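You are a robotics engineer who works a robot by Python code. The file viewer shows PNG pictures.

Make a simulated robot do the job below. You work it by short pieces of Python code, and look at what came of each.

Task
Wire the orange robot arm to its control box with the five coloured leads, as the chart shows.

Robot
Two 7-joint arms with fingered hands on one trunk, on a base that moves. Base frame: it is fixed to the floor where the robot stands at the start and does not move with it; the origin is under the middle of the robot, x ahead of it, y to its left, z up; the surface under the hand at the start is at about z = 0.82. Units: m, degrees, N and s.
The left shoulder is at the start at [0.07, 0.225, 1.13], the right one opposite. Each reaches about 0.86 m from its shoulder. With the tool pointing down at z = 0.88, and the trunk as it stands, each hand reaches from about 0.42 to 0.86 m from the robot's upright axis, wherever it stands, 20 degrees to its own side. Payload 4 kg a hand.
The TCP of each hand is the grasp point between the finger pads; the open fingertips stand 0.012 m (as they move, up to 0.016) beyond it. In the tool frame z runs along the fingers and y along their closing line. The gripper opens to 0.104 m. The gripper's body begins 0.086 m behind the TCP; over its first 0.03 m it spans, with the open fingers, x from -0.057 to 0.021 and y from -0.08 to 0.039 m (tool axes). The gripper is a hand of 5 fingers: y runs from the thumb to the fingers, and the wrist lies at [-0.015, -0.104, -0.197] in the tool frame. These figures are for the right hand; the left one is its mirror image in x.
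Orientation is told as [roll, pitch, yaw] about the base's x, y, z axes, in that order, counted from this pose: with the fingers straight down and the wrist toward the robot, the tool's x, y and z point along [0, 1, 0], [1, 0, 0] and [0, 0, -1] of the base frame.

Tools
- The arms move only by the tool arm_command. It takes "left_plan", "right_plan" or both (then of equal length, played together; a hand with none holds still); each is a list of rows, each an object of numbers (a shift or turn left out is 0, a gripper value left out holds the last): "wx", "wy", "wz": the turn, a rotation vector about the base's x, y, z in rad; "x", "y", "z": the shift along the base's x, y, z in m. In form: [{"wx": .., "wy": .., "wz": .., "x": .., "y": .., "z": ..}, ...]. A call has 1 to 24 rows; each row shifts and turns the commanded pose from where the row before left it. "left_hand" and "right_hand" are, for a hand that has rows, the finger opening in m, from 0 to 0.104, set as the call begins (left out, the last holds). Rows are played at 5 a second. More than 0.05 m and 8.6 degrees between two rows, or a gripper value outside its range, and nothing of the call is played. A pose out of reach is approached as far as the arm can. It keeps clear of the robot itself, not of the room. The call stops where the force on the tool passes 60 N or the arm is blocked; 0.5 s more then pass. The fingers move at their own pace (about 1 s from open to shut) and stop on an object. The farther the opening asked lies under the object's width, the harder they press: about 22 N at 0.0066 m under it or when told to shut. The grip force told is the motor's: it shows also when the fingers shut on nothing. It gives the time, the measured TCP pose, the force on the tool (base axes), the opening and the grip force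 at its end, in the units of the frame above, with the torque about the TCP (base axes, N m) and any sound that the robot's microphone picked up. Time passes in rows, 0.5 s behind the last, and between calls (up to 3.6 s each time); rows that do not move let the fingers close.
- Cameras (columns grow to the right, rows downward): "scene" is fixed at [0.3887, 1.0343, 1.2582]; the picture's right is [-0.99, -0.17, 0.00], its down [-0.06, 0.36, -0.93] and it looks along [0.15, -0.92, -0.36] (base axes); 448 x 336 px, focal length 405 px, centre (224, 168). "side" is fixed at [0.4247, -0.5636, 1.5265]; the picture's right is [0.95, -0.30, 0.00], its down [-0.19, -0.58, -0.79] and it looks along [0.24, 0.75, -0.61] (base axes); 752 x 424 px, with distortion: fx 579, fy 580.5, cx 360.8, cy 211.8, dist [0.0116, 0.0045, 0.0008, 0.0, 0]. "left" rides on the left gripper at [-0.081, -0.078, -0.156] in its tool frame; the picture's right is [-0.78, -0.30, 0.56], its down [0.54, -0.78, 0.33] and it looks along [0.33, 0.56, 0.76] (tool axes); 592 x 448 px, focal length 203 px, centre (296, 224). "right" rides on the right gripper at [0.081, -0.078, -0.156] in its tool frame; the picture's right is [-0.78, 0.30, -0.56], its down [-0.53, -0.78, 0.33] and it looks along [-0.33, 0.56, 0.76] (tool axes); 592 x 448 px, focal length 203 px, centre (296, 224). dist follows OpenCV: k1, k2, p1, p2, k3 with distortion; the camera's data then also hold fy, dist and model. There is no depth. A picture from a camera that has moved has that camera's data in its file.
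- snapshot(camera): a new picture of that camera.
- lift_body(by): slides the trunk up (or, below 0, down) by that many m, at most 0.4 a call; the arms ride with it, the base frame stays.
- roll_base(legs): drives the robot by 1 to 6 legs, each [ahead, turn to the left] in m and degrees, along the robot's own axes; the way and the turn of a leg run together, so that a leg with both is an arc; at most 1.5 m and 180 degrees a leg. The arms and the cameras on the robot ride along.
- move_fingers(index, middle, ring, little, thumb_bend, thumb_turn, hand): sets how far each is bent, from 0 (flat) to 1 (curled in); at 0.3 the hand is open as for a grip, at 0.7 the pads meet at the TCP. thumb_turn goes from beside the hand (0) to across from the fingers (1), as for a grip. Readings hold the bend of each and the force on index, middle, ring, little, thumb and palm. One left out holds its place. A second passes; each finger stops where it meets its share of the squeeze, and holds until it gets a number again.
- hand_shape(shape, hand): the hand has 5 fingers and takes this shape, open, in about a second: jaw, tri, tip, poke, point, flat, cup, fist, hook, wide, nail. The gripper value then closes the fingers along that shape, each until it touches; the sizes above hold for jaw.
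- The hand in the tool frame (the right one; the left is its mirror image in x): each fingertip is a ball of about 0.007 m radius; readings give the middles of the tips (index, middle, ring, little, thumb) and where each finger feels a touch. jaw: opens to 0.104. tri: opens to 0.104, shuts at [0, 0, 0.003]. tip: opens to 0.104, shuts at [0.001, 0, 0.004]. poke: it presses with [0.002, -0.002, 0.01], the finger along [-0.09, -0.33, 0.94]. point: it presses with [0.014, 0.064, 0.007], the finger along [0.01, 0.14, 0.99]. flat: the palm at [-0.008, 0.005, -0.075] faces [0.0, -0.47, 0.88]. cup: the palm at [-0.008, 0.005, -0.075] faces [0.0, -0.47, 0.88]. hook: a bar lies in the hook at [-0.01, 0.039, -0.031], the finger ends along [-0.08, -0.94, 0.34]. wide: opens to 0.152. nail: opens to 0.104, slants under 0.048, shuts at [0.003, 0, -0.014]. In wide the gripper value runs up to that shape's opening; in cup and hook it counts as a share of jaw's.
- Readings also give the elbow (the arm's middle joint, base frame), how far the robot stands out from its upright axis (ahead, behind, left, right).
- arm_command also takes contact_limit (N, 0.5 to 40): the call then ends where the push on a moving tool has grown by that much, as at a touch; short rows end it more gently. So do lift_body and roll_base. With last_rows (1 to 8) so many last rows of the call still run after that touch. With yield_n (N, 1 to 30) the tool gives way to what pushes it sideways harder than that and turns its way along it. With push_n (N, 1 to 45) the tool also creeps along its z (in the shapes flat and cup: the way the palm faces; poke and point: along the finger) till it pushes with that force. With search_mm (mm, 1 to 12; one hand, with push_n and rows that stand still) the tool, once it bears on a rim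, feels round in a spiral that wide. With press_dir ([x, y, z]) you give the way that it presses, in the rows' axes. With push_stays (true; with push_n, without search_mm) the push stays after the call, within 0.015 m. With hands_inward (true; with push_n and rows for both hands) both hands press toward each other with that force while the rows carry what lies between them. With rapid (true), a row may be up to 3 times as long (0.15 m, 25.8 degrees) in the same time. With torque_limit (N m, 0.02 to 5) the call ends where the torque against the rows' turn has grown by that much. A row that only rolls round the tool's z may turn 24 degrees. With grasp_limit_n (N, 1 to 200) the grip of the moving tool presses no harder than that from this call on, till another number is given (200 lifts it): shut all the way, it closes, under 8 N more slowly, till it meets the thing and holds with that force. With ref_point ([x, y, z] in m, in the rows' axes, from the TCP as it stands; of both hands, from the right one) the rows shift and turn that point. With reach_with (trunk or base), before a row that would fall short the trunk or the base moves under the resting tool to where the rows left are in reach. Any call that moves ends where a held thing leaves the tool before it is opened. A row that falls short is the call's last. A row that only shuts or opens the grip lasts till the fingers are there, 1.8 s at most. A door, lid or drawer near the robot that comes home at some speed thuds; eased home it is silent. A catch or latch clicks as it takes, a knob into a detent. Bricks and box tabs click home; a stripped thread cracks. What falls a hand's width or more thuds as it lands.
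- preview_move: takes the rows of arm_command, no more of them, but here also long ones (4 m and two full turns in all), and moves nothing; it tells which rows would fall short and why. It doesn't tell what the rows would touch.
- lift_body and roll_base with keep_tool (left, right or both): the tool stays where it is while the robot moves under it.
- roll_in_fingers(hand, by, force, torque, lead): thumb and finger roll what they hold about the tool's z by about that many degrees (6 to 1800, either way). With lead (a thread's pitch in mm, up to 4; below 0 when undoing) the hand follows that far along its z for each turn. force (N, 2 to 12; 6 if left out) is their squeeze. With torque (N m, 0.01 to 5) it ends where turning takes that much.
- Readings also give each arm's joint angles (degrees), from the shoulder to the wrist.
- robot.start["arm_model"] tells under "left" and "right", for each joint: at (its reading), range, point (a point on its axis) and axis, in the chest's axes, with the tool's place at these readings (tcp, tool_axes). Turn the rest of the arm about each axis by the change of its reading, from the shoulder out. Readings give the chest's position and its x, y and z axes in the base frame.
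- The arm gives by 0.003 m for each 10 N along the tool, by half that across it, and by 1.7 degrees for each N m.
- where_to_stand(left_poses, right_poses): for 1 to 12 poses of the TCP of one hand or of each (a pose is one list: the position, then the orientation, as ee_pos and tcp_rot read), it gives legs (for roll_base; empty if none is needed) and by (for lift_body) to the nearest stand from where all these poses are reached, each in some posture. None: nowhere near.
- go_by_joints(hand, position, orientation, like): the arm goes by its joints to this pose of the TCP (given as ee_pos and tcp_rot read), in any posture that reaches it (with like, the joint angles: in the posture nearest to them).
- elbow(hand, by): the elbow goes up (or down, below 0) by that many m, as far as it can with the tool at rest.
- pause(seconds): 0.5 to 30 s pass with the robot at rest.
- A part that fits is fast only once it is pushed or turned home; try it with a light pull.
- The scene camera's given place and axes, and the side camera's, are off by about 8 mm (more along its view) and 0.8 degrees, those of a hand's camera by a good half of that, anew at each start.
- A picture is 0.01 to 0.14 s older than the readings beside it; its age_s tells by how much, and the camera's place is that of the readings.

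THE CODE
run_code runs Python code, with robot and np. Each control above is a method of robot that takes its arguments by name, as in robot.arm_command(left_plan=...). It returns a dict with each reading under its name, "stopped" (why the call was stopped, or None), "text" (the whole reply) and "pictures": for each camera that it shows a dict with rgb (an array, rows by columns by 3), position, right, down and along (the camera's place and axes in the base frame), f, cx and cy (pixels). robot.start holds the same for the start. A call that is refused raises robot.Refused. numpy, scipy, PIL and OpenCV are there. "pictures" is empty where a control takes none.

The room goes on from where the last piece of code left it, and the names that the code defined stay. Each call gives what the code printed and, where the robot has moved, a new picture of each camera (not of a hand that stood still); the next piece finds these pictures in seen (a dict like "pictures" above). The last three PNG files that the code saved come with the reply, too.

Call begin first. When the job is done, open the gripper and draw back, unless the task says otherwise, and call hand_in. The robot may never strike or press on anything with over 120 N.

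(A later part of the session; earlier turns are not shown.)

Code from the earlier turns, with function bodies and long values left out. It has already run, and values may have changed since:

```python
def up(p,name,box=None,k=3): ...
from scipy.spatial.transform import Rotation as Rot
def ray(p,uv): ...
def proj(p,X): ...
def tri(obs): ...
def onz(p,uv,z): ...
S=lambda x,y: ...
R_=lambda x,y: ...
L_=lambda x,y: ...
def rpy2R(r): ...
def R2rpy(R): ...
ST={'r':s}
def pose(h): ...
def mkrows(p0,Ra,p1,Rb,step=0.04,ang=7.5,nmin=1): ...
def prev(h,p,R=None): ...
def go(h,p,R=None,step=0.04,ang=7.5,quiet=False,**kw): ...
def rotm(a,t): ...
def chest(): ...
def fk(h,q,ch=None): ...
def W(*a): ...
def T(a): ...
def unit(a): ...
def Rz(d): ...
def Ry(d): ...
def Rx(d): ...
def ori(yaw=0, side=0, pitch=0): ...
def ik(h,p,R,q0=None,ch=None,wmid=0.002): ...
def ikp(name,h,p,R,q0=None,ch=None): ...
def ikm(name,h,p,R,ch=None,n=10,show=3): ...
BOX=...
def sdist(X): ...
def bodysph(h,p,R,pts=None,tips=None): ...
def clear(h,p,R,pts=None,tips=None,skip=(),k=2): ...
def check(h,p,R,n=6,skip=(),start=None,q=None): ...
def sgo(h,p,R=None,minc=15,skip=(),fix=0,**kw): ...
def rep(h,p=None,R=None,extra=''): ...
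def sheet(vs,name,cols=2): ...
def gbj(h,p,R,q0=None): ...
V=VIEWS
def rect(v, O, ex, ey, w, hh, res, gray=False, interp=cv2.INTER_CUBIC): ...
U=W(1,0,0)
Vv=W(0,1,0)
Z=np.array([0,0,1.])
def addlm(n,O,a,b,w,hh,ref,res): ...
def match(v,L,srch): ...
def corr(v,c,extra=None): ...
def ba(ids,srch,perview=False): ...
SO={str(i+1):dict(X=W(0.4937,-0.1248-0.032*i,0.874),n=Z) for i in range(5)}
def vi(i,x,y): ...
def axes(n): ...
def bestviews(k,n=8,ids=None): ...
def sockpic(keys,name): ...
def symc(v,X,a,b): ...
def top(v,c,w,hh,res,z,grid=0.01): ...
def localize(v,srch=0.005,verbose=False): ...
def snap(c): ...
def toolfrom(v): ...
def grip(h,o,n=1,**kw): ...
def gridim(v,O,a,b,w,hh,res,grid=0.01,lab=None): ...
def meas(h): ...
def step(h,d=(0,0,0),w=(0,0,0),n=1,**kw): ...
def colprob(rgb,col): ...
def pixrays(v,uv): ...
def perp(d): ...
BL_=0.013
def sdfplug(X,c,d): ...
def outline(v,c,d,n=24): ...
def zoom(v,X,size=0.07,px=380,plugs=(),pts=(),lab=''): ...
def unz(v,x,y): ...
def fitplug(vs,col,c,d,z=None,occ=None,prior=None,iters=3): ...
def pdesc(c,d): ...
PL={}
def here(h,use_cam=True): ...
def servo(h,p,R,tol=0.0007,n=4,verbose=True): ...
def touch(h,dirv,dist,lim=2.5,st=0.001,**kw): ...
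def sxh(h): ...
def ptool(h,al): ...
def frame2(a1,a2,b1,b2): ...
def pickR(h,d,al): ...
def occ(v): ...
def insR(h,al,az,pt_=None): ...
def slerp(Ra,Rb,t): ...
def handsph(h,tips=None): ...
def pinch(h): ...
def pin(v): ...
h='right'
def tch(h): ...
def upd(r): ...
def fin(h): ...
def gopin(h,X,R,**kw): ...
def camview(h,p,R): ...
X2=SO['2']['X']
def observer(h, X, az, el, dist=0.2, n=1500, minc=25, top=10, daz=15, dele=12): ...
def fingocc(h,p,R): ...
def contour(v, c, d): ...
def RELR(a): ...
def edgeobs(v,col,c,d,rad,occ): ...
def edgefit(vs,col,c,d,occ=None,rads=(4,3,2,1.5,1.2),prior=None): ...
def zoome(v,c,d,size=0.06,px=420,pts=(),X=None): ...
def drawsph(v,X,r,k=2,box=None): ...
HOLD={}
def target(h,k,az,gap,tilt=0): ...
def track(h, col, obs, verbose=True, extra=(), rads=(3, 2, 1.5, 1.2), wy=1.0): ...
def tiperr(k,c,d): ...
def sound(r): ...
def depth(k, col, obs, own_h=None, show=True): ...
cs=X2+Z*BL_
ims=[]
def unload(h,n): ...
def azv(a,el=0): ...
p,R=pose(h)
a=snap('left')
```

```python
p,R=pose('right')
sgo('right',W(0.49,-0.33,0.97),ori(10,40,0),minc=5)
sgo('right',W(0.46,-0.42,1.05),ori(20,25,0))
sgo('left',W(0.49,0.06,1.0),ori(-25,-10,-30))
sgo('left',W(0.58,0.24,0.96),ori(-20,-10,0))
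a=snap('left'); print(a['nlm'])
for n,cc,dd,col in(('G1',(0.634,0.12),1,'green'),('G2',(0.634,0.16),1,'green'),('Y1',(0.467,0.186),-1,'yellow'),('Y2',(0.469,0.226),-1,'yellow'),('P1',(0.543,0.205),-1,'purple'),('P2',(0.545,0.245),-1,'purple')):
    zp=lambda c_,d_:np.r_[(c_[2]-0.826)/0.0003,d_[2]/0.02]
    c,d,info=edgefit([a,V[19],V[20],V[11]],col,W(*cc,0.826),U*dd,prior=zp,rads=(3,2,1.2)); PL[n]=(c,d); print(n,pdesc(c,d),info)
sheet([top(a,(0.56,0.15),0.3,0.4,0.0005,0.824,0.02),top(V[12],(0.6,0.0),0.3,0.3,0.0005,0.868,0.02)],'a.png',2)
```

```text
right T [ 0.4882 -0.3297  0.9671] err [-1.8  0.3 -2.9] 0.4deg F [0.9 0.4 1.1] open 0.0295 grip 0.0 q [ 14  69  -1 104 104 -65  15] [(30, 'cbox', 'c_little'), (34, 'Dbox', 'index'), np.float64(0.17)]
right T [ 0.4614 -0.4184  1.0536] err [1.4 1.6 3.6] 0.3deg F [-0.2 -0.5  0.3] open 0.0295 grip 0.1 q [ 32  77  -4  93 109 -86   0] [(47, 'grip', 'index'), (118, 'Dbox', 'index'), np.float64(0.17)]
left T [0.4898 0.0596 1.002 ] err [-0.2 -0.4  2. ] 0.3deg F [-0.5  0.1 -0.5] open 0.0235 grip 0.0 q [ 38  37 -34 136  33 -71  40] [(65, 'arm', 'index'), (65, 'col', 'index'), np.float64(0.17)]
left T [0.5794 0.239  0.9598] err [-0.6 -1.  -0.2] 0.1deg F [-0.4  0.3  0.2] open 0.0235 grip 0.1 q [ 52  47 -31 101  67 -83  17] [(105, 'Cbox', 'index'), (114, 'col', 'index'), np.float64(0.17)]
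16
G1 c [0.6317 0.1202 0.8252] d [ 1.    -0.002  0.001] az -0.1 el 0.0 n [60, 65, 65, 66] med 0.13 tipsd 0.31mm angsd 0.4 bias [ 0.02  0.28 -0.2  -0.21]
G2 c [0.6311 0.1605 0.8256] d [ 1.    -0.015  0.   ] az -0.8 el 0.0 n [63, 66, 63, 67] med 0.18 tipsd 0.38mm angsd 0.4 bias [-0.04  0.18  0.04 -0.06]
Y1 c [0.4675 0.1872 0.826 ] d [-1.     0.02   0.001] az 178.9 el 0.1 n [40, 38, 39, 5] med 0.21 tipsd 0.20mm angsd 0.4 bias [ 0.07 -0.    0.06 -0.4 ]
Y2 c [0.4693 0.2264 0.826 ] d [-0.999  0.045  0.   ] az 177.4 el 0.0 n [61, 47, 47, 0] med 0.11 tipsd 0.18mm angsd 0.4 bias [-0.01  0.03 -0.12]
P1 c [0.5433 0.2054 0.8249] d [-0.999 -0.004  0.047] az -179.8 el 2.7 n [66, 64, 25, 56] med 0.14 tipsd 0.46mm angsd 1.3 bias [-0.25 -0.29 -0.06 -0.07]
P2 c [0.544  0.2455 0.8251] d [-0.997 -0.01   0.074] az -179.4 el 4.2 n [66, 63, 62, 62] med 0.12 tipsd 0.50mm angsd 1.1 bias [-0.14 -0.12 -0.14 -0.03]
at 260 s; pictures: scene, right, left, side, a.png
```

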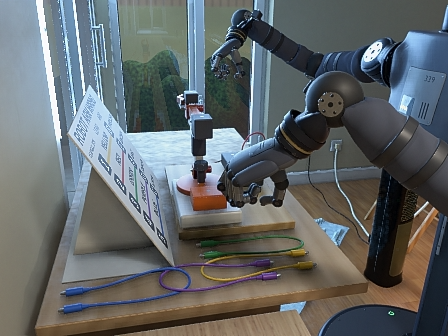

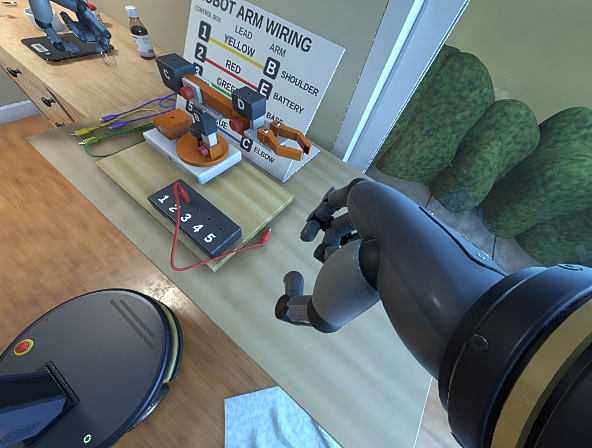

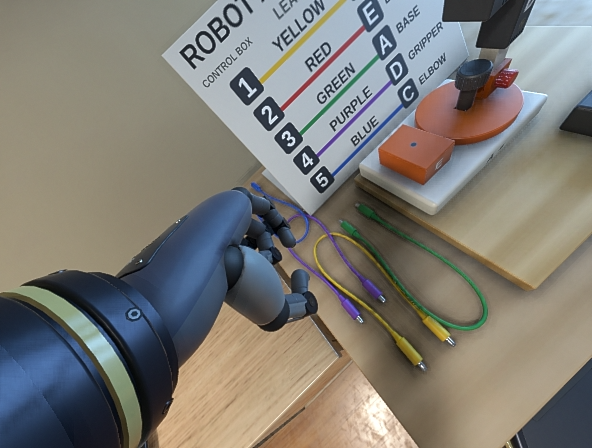

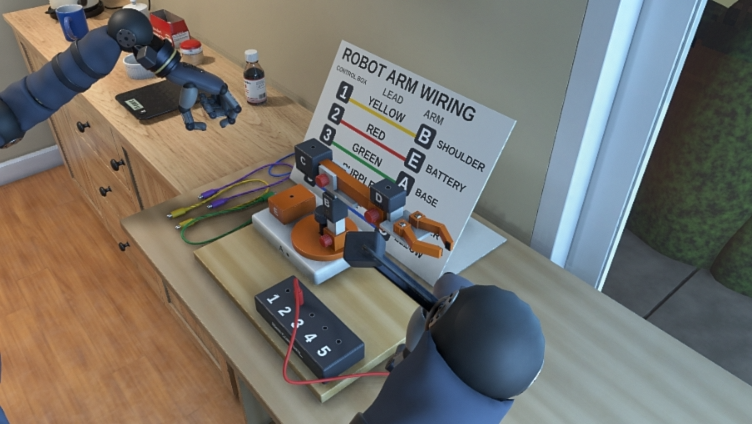

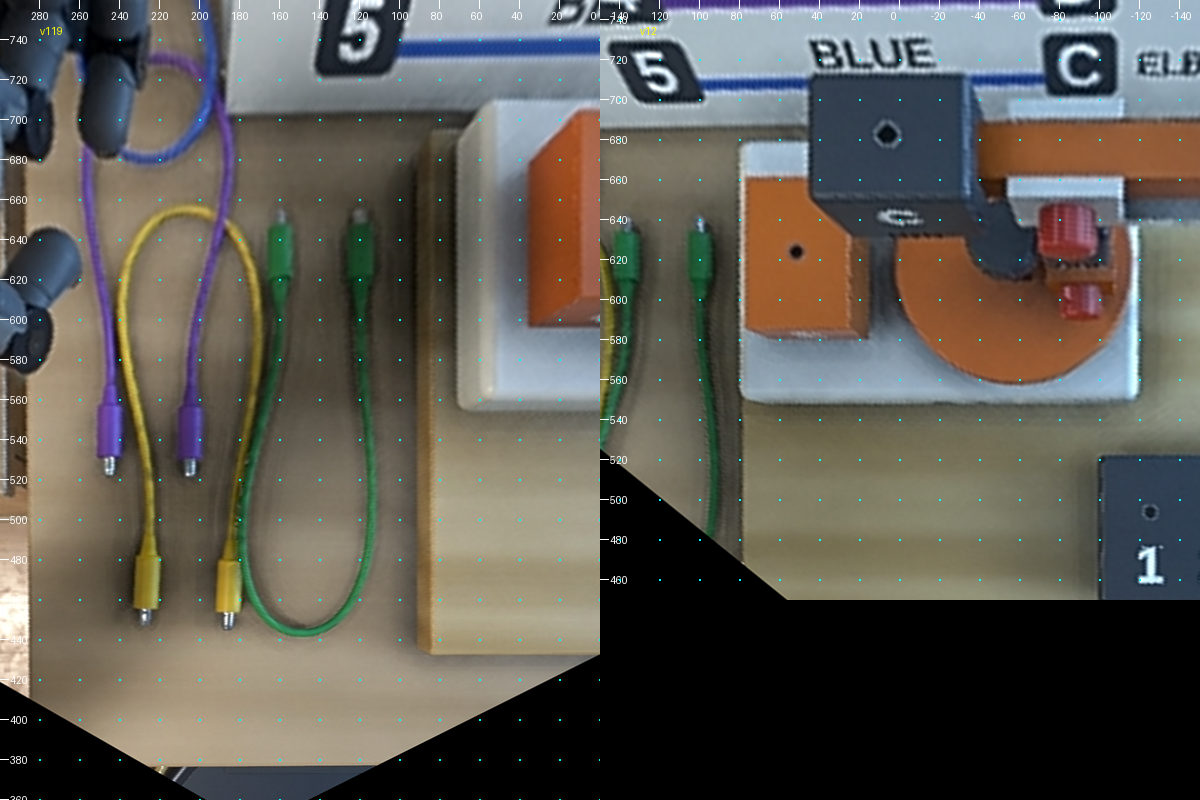

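```python
BOX.update(table=[0.377,0.97,-1.0,0.286,0.6,0.82],board=[0.433,0.692,-0.289,0.091,0.8,0.839],base=[0.549,0.68,-0.12,0.080,0.8,0.868])
FING=('tip','index','thumb')
def shape(h,sh,op):
    if ST['r'][h+'_shape']!=sh: upd(robot.hand_shape(shape=sh,hand=h))
    grip(h,op,1,grasp_limit_n=6)
def pickpose(h,c,d,al,back=0.002,lean=0,dz=0.0025):
    d=unit([d[0],d[1],0]); R=Rot.from_rotvec(d*np.radians(lean)).as_matrix()@pickR(h,d,al)
    return c+Z*dz-d*back-R@pinch(h),R
def refit(h,col,c,d,zc,extra=()):
    a=snap(h); zp=lambda c_,d_:np.r_[(c_[2]-zc)/0.0003,d_[2]/0.03,(c_-c)/0.004,(d_-d)/0.1]
    c2,d2,info=edgefit([a]+list(extra),col,c,d,fingocc(h,*toolfrom(a)),prior=zp,rads=(4,3,2,1.2)); print('refit',pdesc(c2,d2),'moved',(T(c2-c)*1000).round(1),info,'lm',a['nlm'])
    return c2,d2,a
def down_and_close(h,pt,Rt,lim=6,press=2.5):
    servo(h,pt+Z*0.006,Rt,tol=0.0009,n=3)
    r=touch(h,-Z,0.012,lim=3,st=0.0007); fin(h)
    p,R=here(h); print('pinch z over target mm',(T(p-pt)*1000).round(1))
    r=grip(h,0.0,3,grasp_limit_n=lim,push_n=press,press_dir=[0,0,-1]); fin(h)
    return snap(h)
h='left'; shape(h,'tip',0.021)
c,d=PL['G1']
for al in(-90,-70,-55):
    for lean in(0,-4,4):
        pt,Rt=pickpose(h,c,d,al,lean=lean); q,e,mg,pts=ik(h,pt,Rt); print(al,lean,clear(h,pt,Rt,pts,skip=('tip',),k=4),round(mg),e.round(1))
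```

```text
-90 0 [(-2, 'board', 'index'), (1, 'base', 'index'), (15, 'E', 'index'), (15, 'table', 'index')] 39 0.0
-90 -4 [(0, 'board', 'index'), (4, 'base', 'index'), (16, 'table', 'index'), (18, 'E', 'index')] 39 0.0
-90 4 [(-3, 'board', 'index'), (-1, 'base', 'index'), (9, 'E', 'c_mid'), (13, 'table', 'index')] 39 0.0
-70 0 [(-2, 'board', 'index'), (1, 'base', 'index'), (13, 'table', 'index'), (15, 'E', 'c_mid')] 55 0.0
-70 -4 [(-1, 'board', 'index'), (4, 'base', 'index'), (14, 'table', 'index'), (18, 'E', 'index')] 55 0.0
-70 4 [(-3, 'board', 'index'), (-1, 'base', 'index'), (9, 'E', 'c_mid'), (11, 'table', 'index')] 54 0.0
-55 0 [(-3, 'board', 'index'), (1, 'base', 'index'), (10, 'table', 'index'), (14, 'E', 'c_mid')] 52 0.0
-55 -4 [(-2, 'board', 'index'), (3, 'base', 'index'), (12, 'table', 'index'), (17, 'E', 'index')] 52 0.0
-55 4 [(-3, 'board', 'index'), (-1, 'base', 'index'), (9, 'E', 'c_mid'), (9, 'table', 'index')] 51 0.0
at 263 s; pictures: scene, left, side
```

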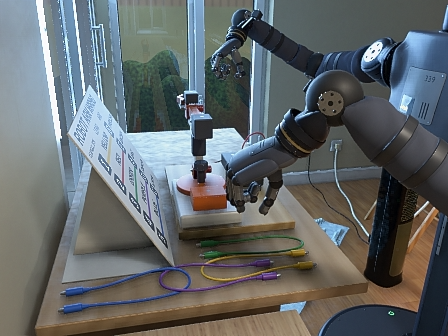

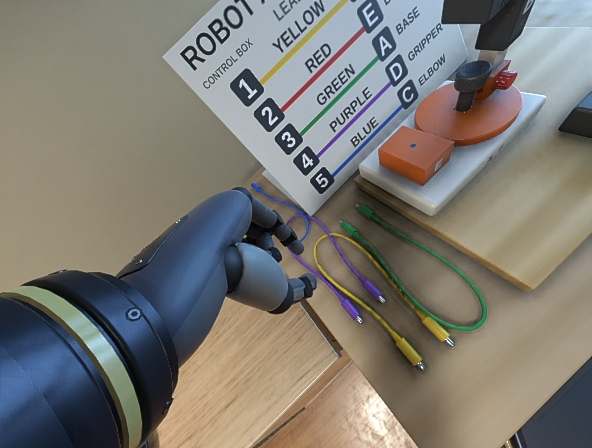

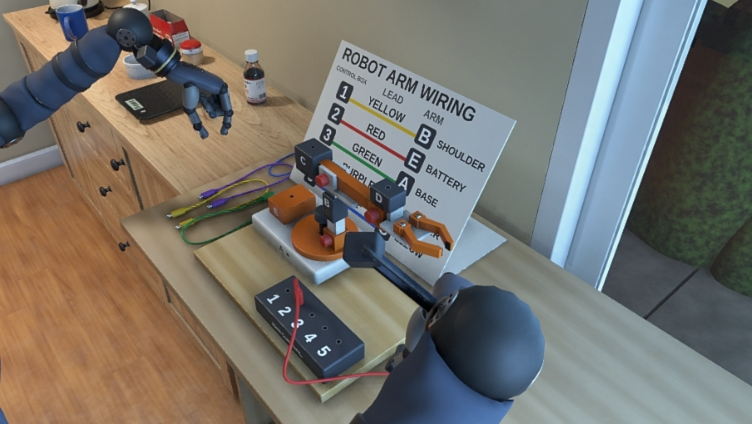

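```python
pt,Rt=pickpose(h,c+Vv*0.002,d,-75,lean=-2,back=0.0)
sgo(h,pt+Z*0.07+Vv*0.02,Rt,minc=10)
sgo(h,pt+Z*0.02+Vv*0.003,Rt,minc=3,skip=('tip',),step=0.02)
c,d,a=refit(h,'green',c,d,0.826)
pt,Rt=pickpose(h,c+Vv*0.002,d,-75,lean=-2,back=0.0)
b=down_and_close(h,pt,Rt,lim=7)
sheet([zoome(a,c,d,0.08),zoom(b,c,0.08,420,[(c,d)])],'a.png',2)
```

```text
left T [0.6331 0.1418 0.9002] err [ 2.3 -0.6 -0.9] 0.1deg F [ 0.6 -0.3  0.2] open 0.0214 grip 0.1 q [ 59  30 -41  77  81 -80 -64] [(45, 'E', 'index'), (47, 'base', 'tip_index'), np.float64(1.0)]
left T [0.6313 0.1251 0.852 ] err [ 0.5 -0.3  0.9] 0.2deg F [0.1 1.  0.2] open 0.0214 grip 0.0 q [ 54  28 -42  76  79 -75 -66] [(11, 'base', 'index'), (17, 'board', 'index'), np.float64(1.0)]
refit c [0.6317 0.1206 0.826 ] d [ 1.    -0.    -0.004] az -0.0 el -0.2 moved [-0.   0.3  0.8] n [59] med 0.07 tipsd 0.38mm angsd 0.8 bias [0.22] lm 12
servo left left over mm [-0.1  0.8  0.3] deg 0.3 lm 11
STOPPED: stopped in row 9 (left hand): the force on the tool changed by as much as was asked; the commanded pose now lies on the row's line, as far along as th
t 270.1 left open 0.0187 grip 0.1 ff [2.1, 0.0, 0.1, 0.0, 0.2, 0.1] tips [[-0.3, 16.3, 4.2], [-0.1, -19.2, 2.6]] F [0.2 1.3 1.3] touch [[-1.1, 31.4, -11.6], None, None, None, None]
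pinch z over target mm [ 0.5 -0.9  2.5]
t 272.1 left open 0.0043 grip 4.9 ff [4.7, 0.1, 0.1, 0.0, 4.5, 0.0] tips [[-1.4, 8.3, 4.2], [-0.4, -9.9, 2.9]] F [-1.  -0.8  2.8] touch [[-2.1, 3.4, 6.7], None, None, None, [-1.1, -7.3, 6.0]]
at 272 s; pictures: scene, left, side, a.png
```

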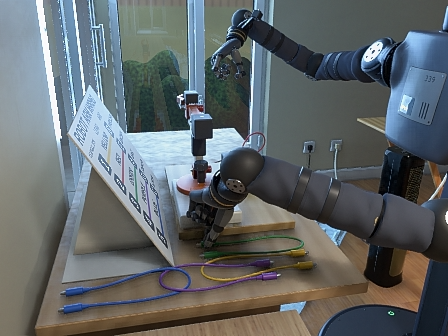

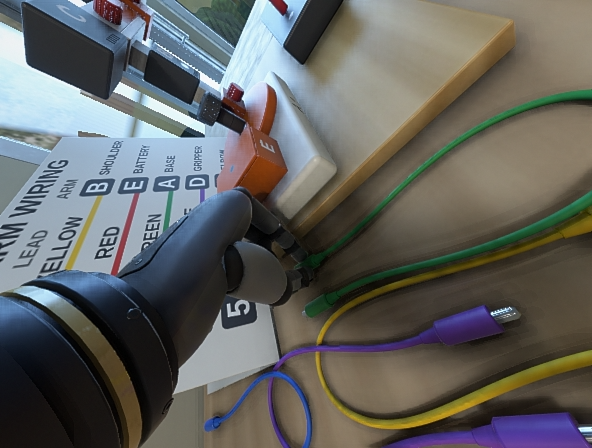

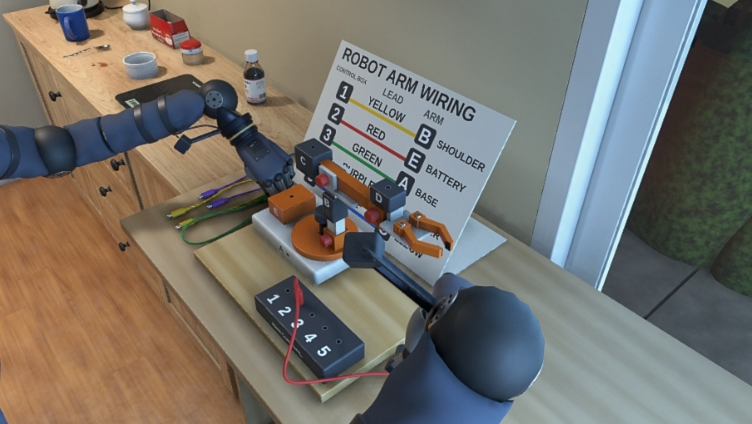

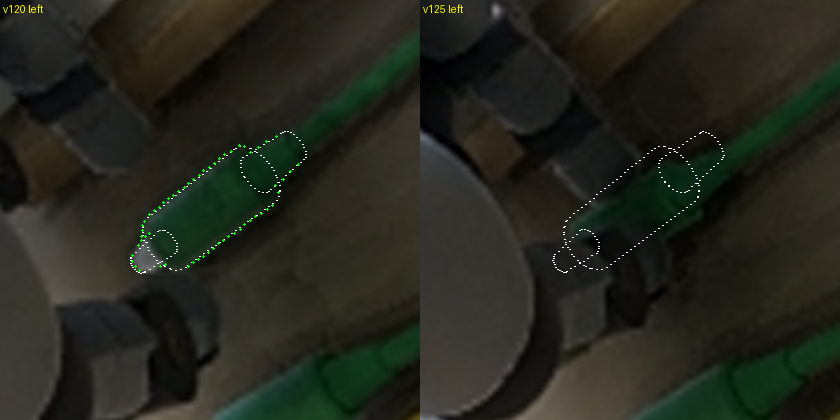

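```python
r=step(h,Vv*0.005,n=3); fin(h)
grip(h,0.021,2); step(h,Z*0.008,n=2)
c,d,a=refit(h,'green',c+Vv*0.007,d,0.826)
pt,Rt=pickpose(h,c,d,-75,lean=0,back=0.0)
print(clear(h,pt,Rt,skip=('tip',),k=3))
b=down_and_close(h,pt,Rt,lim=7)
sheet([zoome(a,c,d,0.08),zoom(b,c,0.08,420,[(c,d)])],'a.png',2)
```

```text
t 273.2 left open 0.0051 grip 7.0 ff [7.0, 0.0, 0.0, 0.1, 4.9, 0.0] tips [[-1.4, 8.3, 4.2], [-0.3, -9.8, 2.7]] F [ 0.9 -1.5  4.3] touch [[-1.2, 4.5, 4.8], None, None, None, [-0.6, -5.6, 4.7]]
refit c [0.6302 0.1243 0.826 ] d [ 1.     0.012 -0.012] az 0.7 el -0.7 moved [-1.5 -3.2  0. ] n [57] med 0.05 tipsd 0.54mm angsd 1.3 bias [0.22] lm 12
[(2, 'board', 'index'), (5, 'base', 'index'), (14, 'table', 'index')]
servo left left over mm [ 0.2  0.  -0.1] deg 0.3 lm 11
STOPPED: stopped in row 9 (left hand): the force on the tool changed by as much as was asked; the commanded pose now lies on the row's line, as far along as th
t 280.2 left open 0.0239 grip 0.1 ff [0.1, 0.0, 0.0, 0.0, 0.6, 0.0] tips [[-0.7, 17.0, 3.1], [0.3, -17.8, 2.4]] F [ 0.3 -0.4  0.3] touch [None, None, None, None, [-3.9, -21.2, 11.4]]
pinch z over target mm [-0.6  0.9  1.3]
t 282.1 left open 0.0065 grip 7.1 ff [8.6, 0.1, 0.0, 0.1, 6.6, 0.0] tips [[-1.4, 11.0, 4.0], [-0.3, -10.4, 2.7]] F [ 0.3 -0.3  2.7] touch [[-0.6, 6.3, 5.8], None, None, None, [0.4, -4.9, 4.4]]
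at 282 s; pictures: scene, left, side, a.png
```

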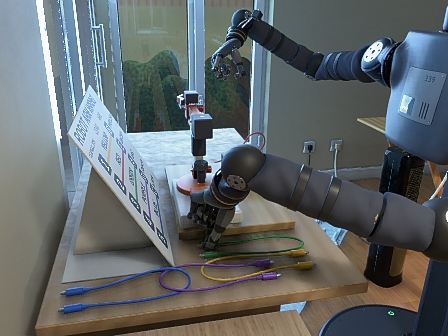

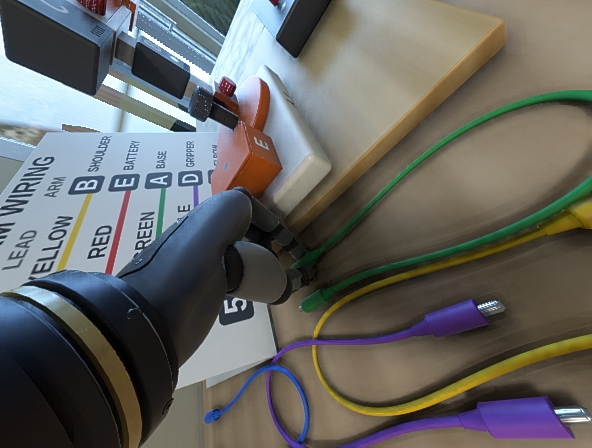

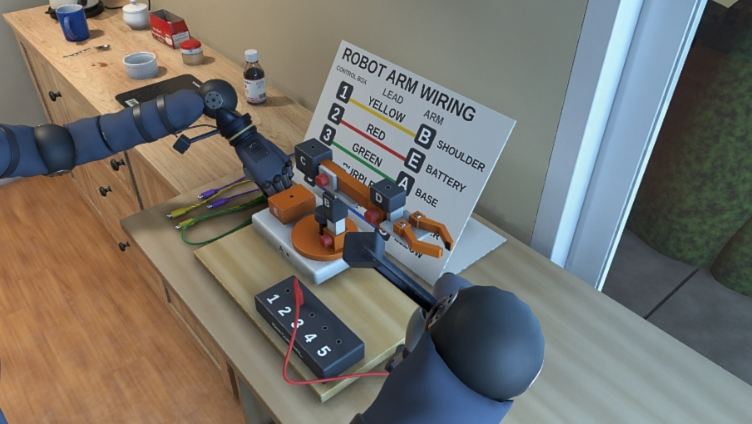

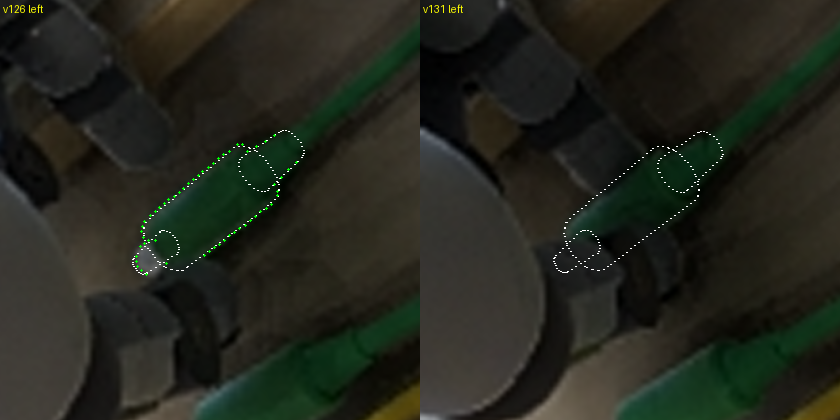

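```python
def held(h): return ST['r'][h+'_finger forces'][0]>1 and ST['r'][h+'_finger forces'][4]>1
def carry(h,pts,**kw):
    for X,R in pts:
        R=pose(h)[1] if R is None else R
        r=gopin(h,X,R,**dict(dict(step=0.012,ang=5,minc=2,skip=('tip',)),**kw))
        if r['stopped'] or not held(h): fin(h); return False
    fin(h); return True
r=step(h,Z*0.01,n=3); fin(h)
Rn=Rz(-12)@Rt
if held(h): ok=carry(h,[(W(0.56,0.125,0.85),Rt),(W(0.51,0.09,0.858),Rt),(W(0.497,0.02,0.856),Rn)])
a=snap(h); sheet([zoom(a,pin(a),0.08,420)],'a.png',1)
```

```text
t 283.0 left open 0.0064 grip 7.3 ff [5.0, 0.1, 0.1, 0.0, 5.1, 0.0] tips [[-0.9, 10.4, 4.2], [0.0, -8.2, 1.2]] F [-1.2  0.4 -1. ] touch [[-0.9, 5.2, 4.8], None, None, None, [-0.6, -2.5, 4.9]]
left T [0.5572 0.1265 0.8551] err [-1.9  1.5  1.7] 0.3deg F [ 0.1  0.1 -0.6] open 0.0053 grip 6.8 q [ 47  36 -41  96  76 -76 -53] [(10, 'base', 'c_mid'), (13, 'board', 'index'), np.float64(0.17)]
left T [0.5106 0.0901 0.8593] err [ 1.5  0.1 -2.1] 0.5deg F [ 0.2  0.3 -1. ] open 0.0053 grip 6.6 q [ 44  36 -43 108  71 -76 -43] [(13, 'base', 'index'), (21, 'board', 'index'), np.float64(0.33)]
left T [0.497  0.0216 0.8587] err [ 0.9  1.4 -0.7] 0.6deg F [ 0.5 -0.1  0.4] open 0.0053 grip 7.0 q [ 48  27 -48 104  72 -78 -49] [(23, 'board', 'index'), (31, 'E', 'c_little'), np.float64(0.17)]
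t 287.9 left open 0.0053 grip 7.0 ff [4.5, 0.0, 0.0, 0.0, 4.7, 0.1] tips [[-0.9, 10.4, 4.2], [0.0, -8.0, 2.9]] F [ 0.5 -0.1  0.4] touch [[-1.8, 4.5, 6.0], None, None, None, [-0.5, -3.6, 4.6]]
at 288 s; pictures: scene, left, side, a.png
```

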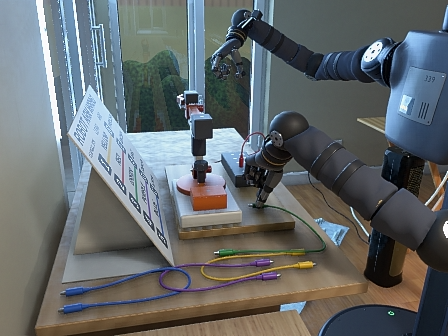

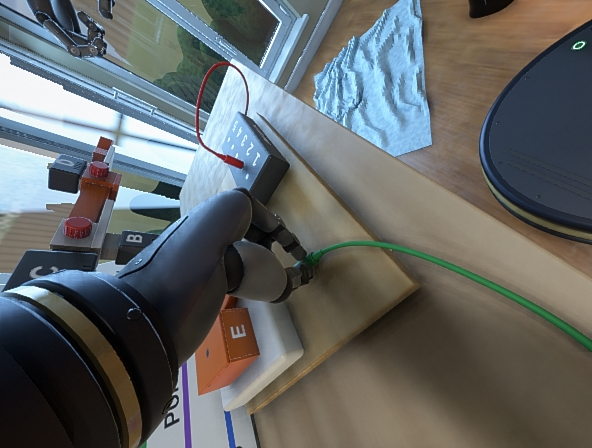

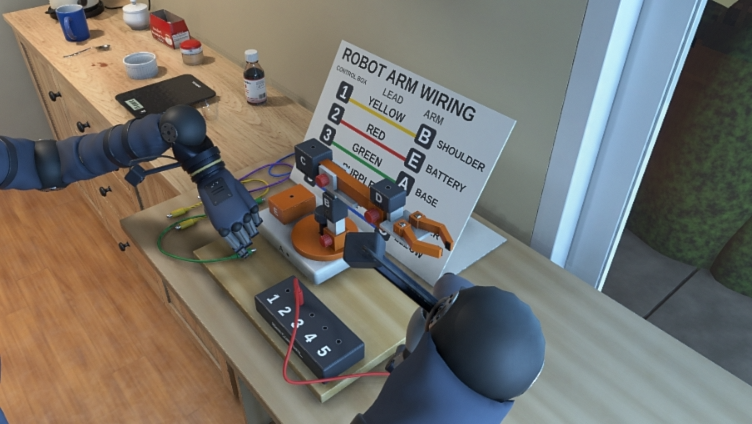

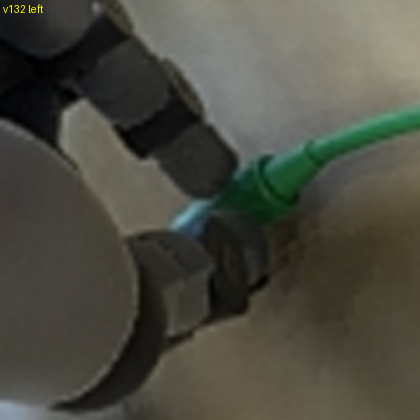

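```python
def putdown(h,zs,op=0.024,up=0.03):
    p,R=pose(h); X=p+R@pinch(h); gap=X[2]-(zs+0.0095)
    if gap>0.006: step(h,-Z*(gap-0.004),n=max(2,int(gap/0.005)))
    touch(h,-Z,0.009,lim=2.5,st=0.0008); fin(h)
    p,R=pose(h); X=p+R@pinch(h)
    grip(h,op,2); step(h,Z*up,n=4); return X
X=putdown(h,0.839)
a=snap(h)
sheet([top(a,(0.48,0.06),0.3,0.24,0.0005,0.845,0.02),top(snap('side'),(0.48,0.06),0.3,0.24,0.0005,0.845,0.02)],'a.png',2)
```

```text
STOPPED: stopped in row 5 (left hand): the force on the tool changed by as much as was asked; the commanded pose now lies on the row's line, as far along as th
t 290.0 left open 0.0051 grip 6.5 ff [4.9, 0.0, 0.0, 0.0, 5.7, 0.1] tips [[-0.9, 10.4, 4.2], [0.4, -9.2, 3.2]] F [0.3 0.7 0.6] touch [[-1.1, 4.1, 5.2], None, None, None, [-0.2, -1.5, 4.9]]
at 293 s; pictures: scene, left, side, a.png
```

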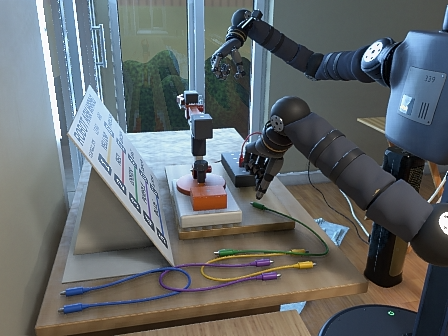

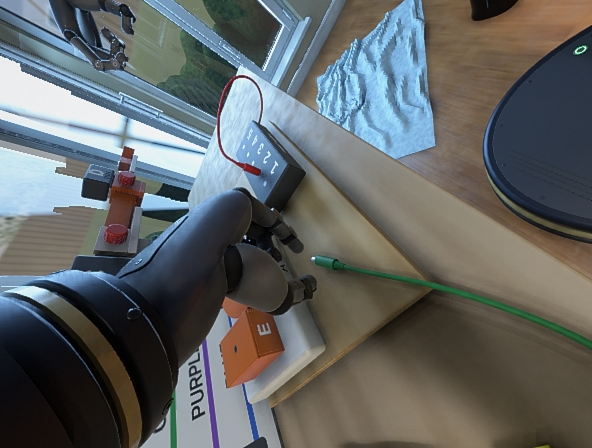

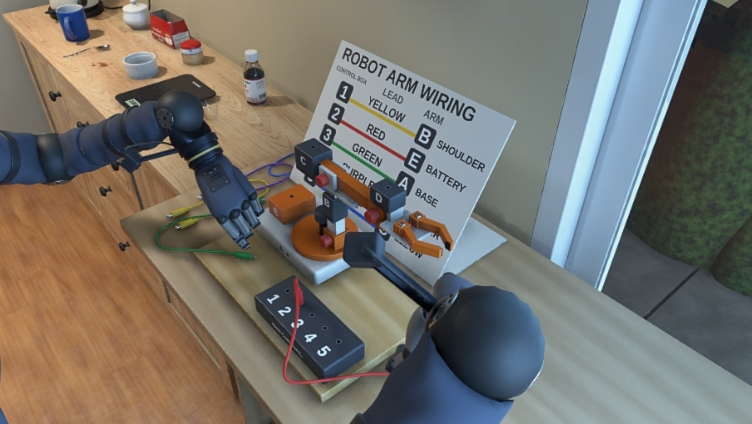

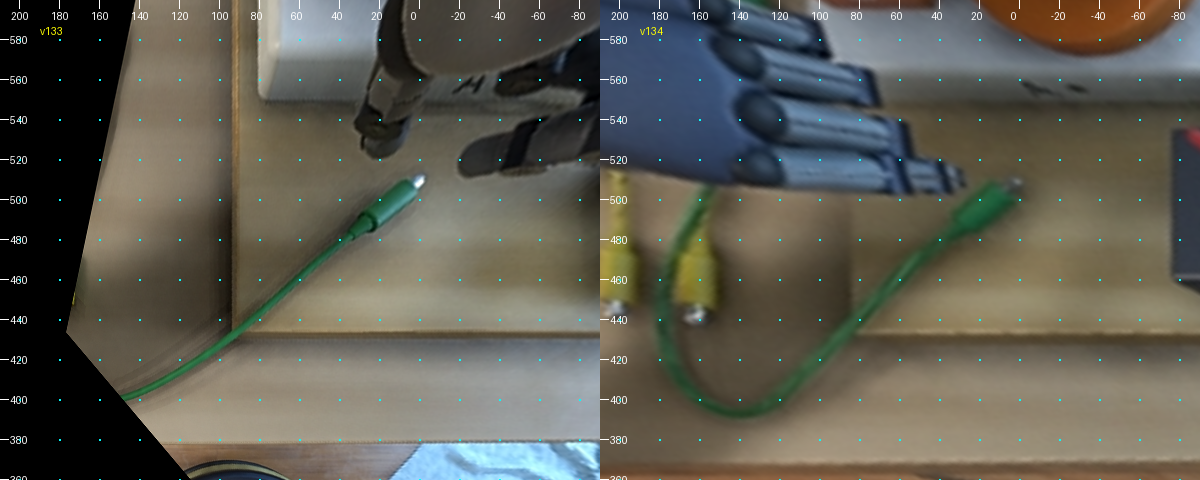

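```python
zp=lambda c_,d_:np.r_[(c_[2]-0.845)/0.0003,d_[2]/0.03]
c,d,info=edgefit([a,V[-1]],'green',W(0.498,0.015,0.845),azv(-52),prior=zp,rads=(4,3,2,1.2)); print(pdesc(c,d),info)
step(h,Z*0.02,n=2); shape(h,'nail',0.023)
for al in(-45,-55):
    pt,Rt=pickpose(h,c,d,al); q,e,mg,pts=ik(h,pt,Rt); print(al,clear(h,pt,Rt,pts,skip=('tip',),k=4),round(mg),e.round(1),q.round())
print(prev(h,pt+Z*0.03,Rt))
```

```text
c [0.4959 0.017  0.8453] d [ 0.621 -0.784  0.024] az -51.6 el 1.4 n [59, 61] med 0.16 tipsd 0.48mm angsd 1.2 bias [-0.21  0.01]
-45 [(3, 'board', 'index'), (15, 'base', 'thumb'), (22, 'table', 'index'), (45, 'E', 'thumb')] 48 0.0 [  46.   33.  -52.   96.   99.  -67. -115.]
-55 [(3, 'board', 'index'), (14, 'base', 'thumb'), (22, 'table', 'index'), (44, 'E', 'thumb')] 45 0.0 [  55.   32.  -61.   93.  101.  -70. -107.]
every row is in reach
left fingertips at the last pose, as now bent (base frame): [[0.442, 0.187, 0.876], [0.445, 0.21, 0.91], [0.454, 0.208, 0.926], [0.459, 0.207, 0.938], [0.461, 0.22, 0.877]]
at 297 s; pictures: scene, left, side
```

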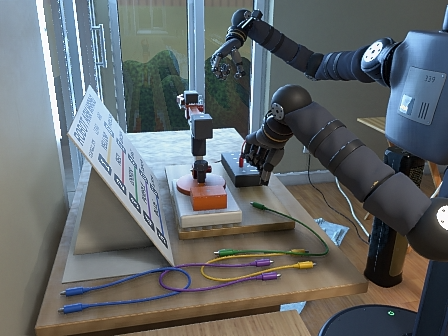

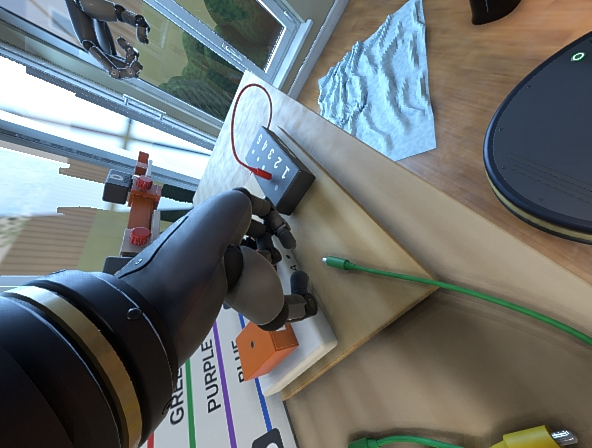

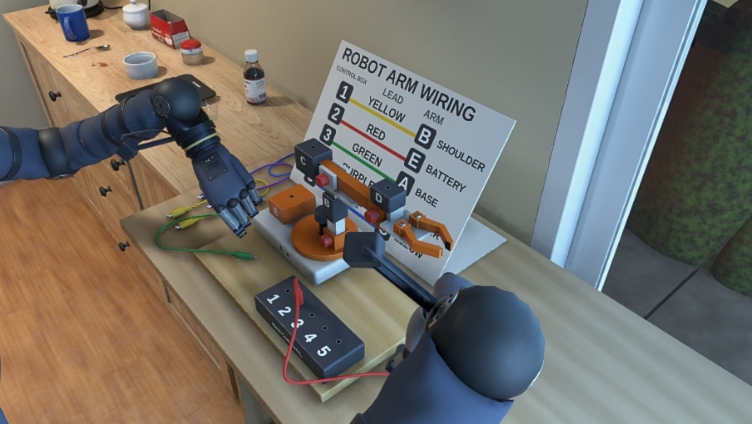

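```python
def nailpick(h,col,c,d,al,zs,back=0.002,above=0.035,minc=3):
    pt,Rt=pickpose(h,c,d,al,back)
    sgo(h,pt+Z*above,Rt,minc=minc,skip=('tip',))
    sgo(h,pt+Z*0.016,Rt,minc=minc,skip=('tip',),step=0.01)
    c,d,a=refit(h,col,c,d,zs+0.006)
    pt,Rt=pickpose(h,c,d,al,back)
    b=down_and_close(h,pt,Rt,lim=6,press=3)
    p,R=toolfrom(b); HOLD[h]=(R.T@(c-p),R.T@d)
    r=step(h,Z*0.009,n=3); fin(h)
    if held(h):
        for g in(13,20): step(h,(0,0,0),n=3,grasp_limit_n=g)
        fin(h)
    e=snap(h); p,R=toolfrom(e); ct,dt=HOLD[h]; print('hold',(ct*1000).round(1),dt.round(3))
    sheet([zoome(a,c,d,0.07,400),zoom(b,c,0.07,400,[(c,d)]),zoom(e,p+R@ct,0.07,400,[(p+R@ct,R@dt)])],'a.png',3)
nailpick(h,'green',c,d,-48,0.839,above=0.05)
```

```text
left T [0.5018 0.0096 0.8886] err [0.4 0.6 0.1] 0.2deg F [-0.8  0.4 -0.7] open 0.0232 grip 0.1 q [  46   28  -42   98   94  -79 -105] [(34, 'base', 'thumb'), (45, 'E', 'thumb'), np.float64(1.0)]
left T [0.5006 0.0095 0.8536] err [-0.8  0.5 -0.9] 0.3deg F [-0.5  0.1  0.6] open 0.0232 grip 0.1 q [  43   27  -43   96   92  -77 -109] [(15, 'base', 'thumb'), (19, 'board', 'index'), np.float64(1.0)]
refit c [0.4969 0.0161 0.845 ] d [ 0.634 -0.773 -0.002] az -50.6 el -0.1 moved [ 1.  -1.  -0.2] n [40] med 0.14 tipsd 0.57mm angsd 0.9 bias [-0.42] lm 3
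servo left left over mm [ 0.2  0.2 -0.4] deg 0.3 lm 2
STOPPED: stopped in row 11 (left hand): the force on the tool changed by as much as was asked; the commanded pose now lies on the row's line, as far along as t
t 303.6 left open 0.0229 grip 0.2 ff [0.7, 0.0, 0.1, 0.0, 0.9, 0.0] tips [[-3.9, 18.7, -14.3], [-2.5, -19.1, -14.9]] F [0.5 0.2 2.5] touch [[-6.7, 14.5, -7.4], None, None, None, [-7.8, -12.9, -8.0]]
pinch z over target mm [0.4 1.2 1.4]
t 304.7 left open 0.0074 grip 6.5 ff [5.0, 0.1, 0.0, 0.0, 1.5, 0.0] tips [[-2.8, 10.2, -13.0], [-1.8, -12.6, -13.8]] F [ 0.1 -2.   3.5] touch [[-5.7, 4.0, -8.5], None, None, None, [-4.7, -7.2, -13.1]]
t 305.8 left open 0.0069 grip 3.0 ff [2.6, 0.0, 0.1, 0.0, 2.5, 0.0] tips [[-2.8, 10.2, -13.0], [-3.0, -12.2, -15.0]] F [-0.2 -0.3  0.5] touch [[-2.9, 4.3, -12.8], None, None, None, [-3.9, -7.5, -13.0]]
t 307.3 left open 0.0053 grip 8.9 ff [7.9, 0.1, 0.0, 0.1, 7.8, 0.0] tips [[-2.4, 9.0, -12.7], [-3.5, -13.0, -15.0]] F [-0.2 -0.1 -0.1] touch [[-0.7, 3.3, -9.9], None, None, None, [-2.2, -8.0, -9.7]]
hold [-3.7 -1.4 -8.9] [ 0.741 -0.001  0.672]
at 307 s; pictures: scene, left, side, a.png
```

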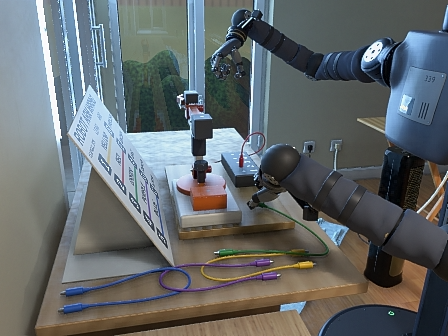

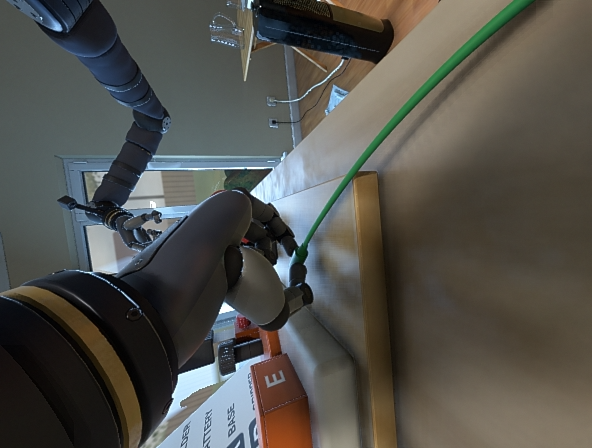

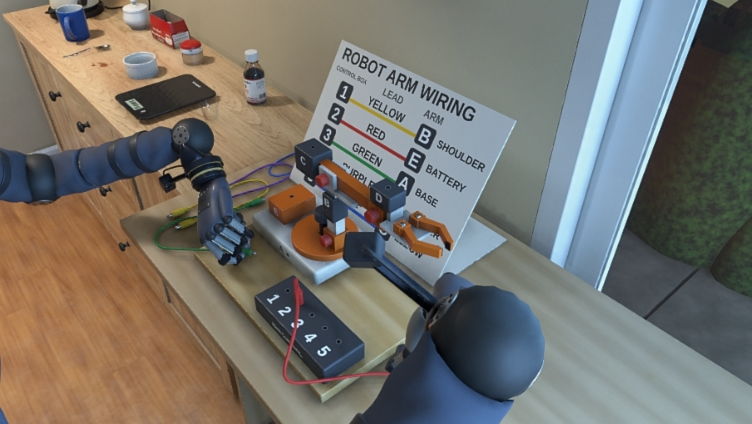

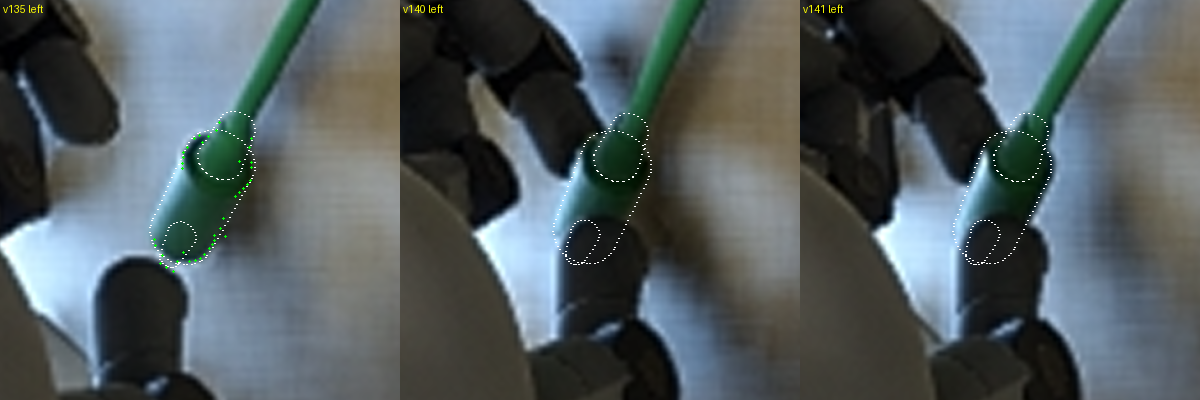

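```python
BOX['cab']=[0.39,0.51,-0.31,-0.14,0.8,0.955]
p,R=pose(h); ct,dt=HOLD[h]
ok=carry(h,[(W(0.47,0.05,0.90),R),(W(0.46,0.06,0.97),Rz(15)@R)],minc=5)
p,R=pose(h); Xp=p+R@ct
ob=observer('right',Xp,280,8,dist=0.19,daz=20,dele=10)
if ob is not None:
    sgo('right',*ob); a1=snap('right'); own=snap(h); p,R=toolfrom(own); print(a1['nlm'],own['nlm'])
    sheet([zoom(x,p+R@ct,0.07,450,[(p+R@ct,R@dt)]) for x in(a1,own)],'a.png',2)
```

```text
left T [0.4759 0.0402 0.8913] err [-1.  -0.4  0.5] 0.5deg F [ 0.1 -0.2  0.5] open 0.0052 grip 9.3 q [  42   34  -39  106   95  -79 -104] [(18, 'board', 'index'), (25, 'base', 'thumb'), np.float64(0.17)]
left T [0.4708 0.0537 0.9606] err [ 1.6  1.  -0.2] 0.5deg F [-0.  -1.2  0.7] open 0.0049 grip 9.4 q [ 45  38 -35 119  88 -75 -80] [(67, 'board', 'index'), (69, 'base', 'thumb'), np.float64(0.17)]
t 311.3 left open 0.0049 grip 9.4 ff [7.8, 0.0, 0.1, 0.0, 7.7, 0.1] tips [[-2.4, 9.0, -12.7], [-3.5, -13.0, -15.0]] F [-0.  -1.2  0.7] touch [[-1.2, 3.2, -8.9], None, None, None, [-2.3, -8.5, -9.7]]
no observer pose 0
at 312 s; pictures: scene, left, side
```

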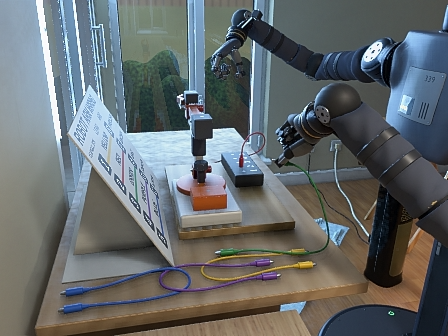

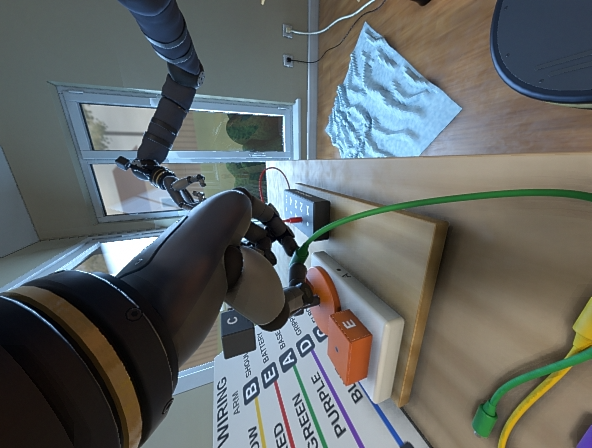

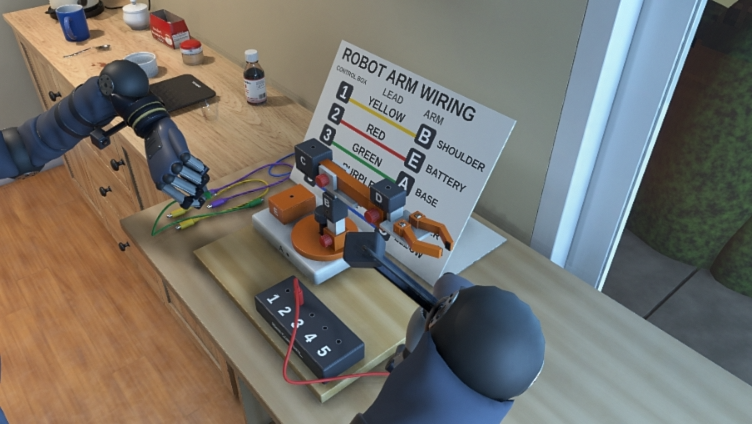

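```python
ob=observer('right',Xp,258,12,dist=0.24,daz=25,dele=12,minc=22)
if ob is not None:
    sgo('right',*ob); a1=snap('right'); own=snap(h); p,R=toolfrom(own); print(a1['nlm'],own['nlm'])
    sheet([zoom(x,p+R@ct,0.07,450,[(p+R@ct,R@dt)]) for x in(a1,own)],'a.png',2)
```

```text
obs [ 86. -44. -35.] [ 0.539  -0.0336  1.0218] [183. 152.] az el d 243 17 0.207 ([(43, 'arm', 'c_little'), (50, 'cab', 'fore'), np.float64(1.0)], 17, np.float64(0.0), array([ 51.,  47., -52., 124.,  46., -29., -10.]))
right T [ 0.5407 -0.0322  1.0232] err [1.7 1.4 1.4] 0.3deg F [-0.  -0.5 -0.6] open 0.0295 grip 0.1 q [ 38  36 -34 124  53 -41 -28] [(43, 'arm', 'c_little'), (50, 'cab', 'fore'), np.float64(1.0)]
12 11
at 316 s; pictures: scene, right, side, a.png
```

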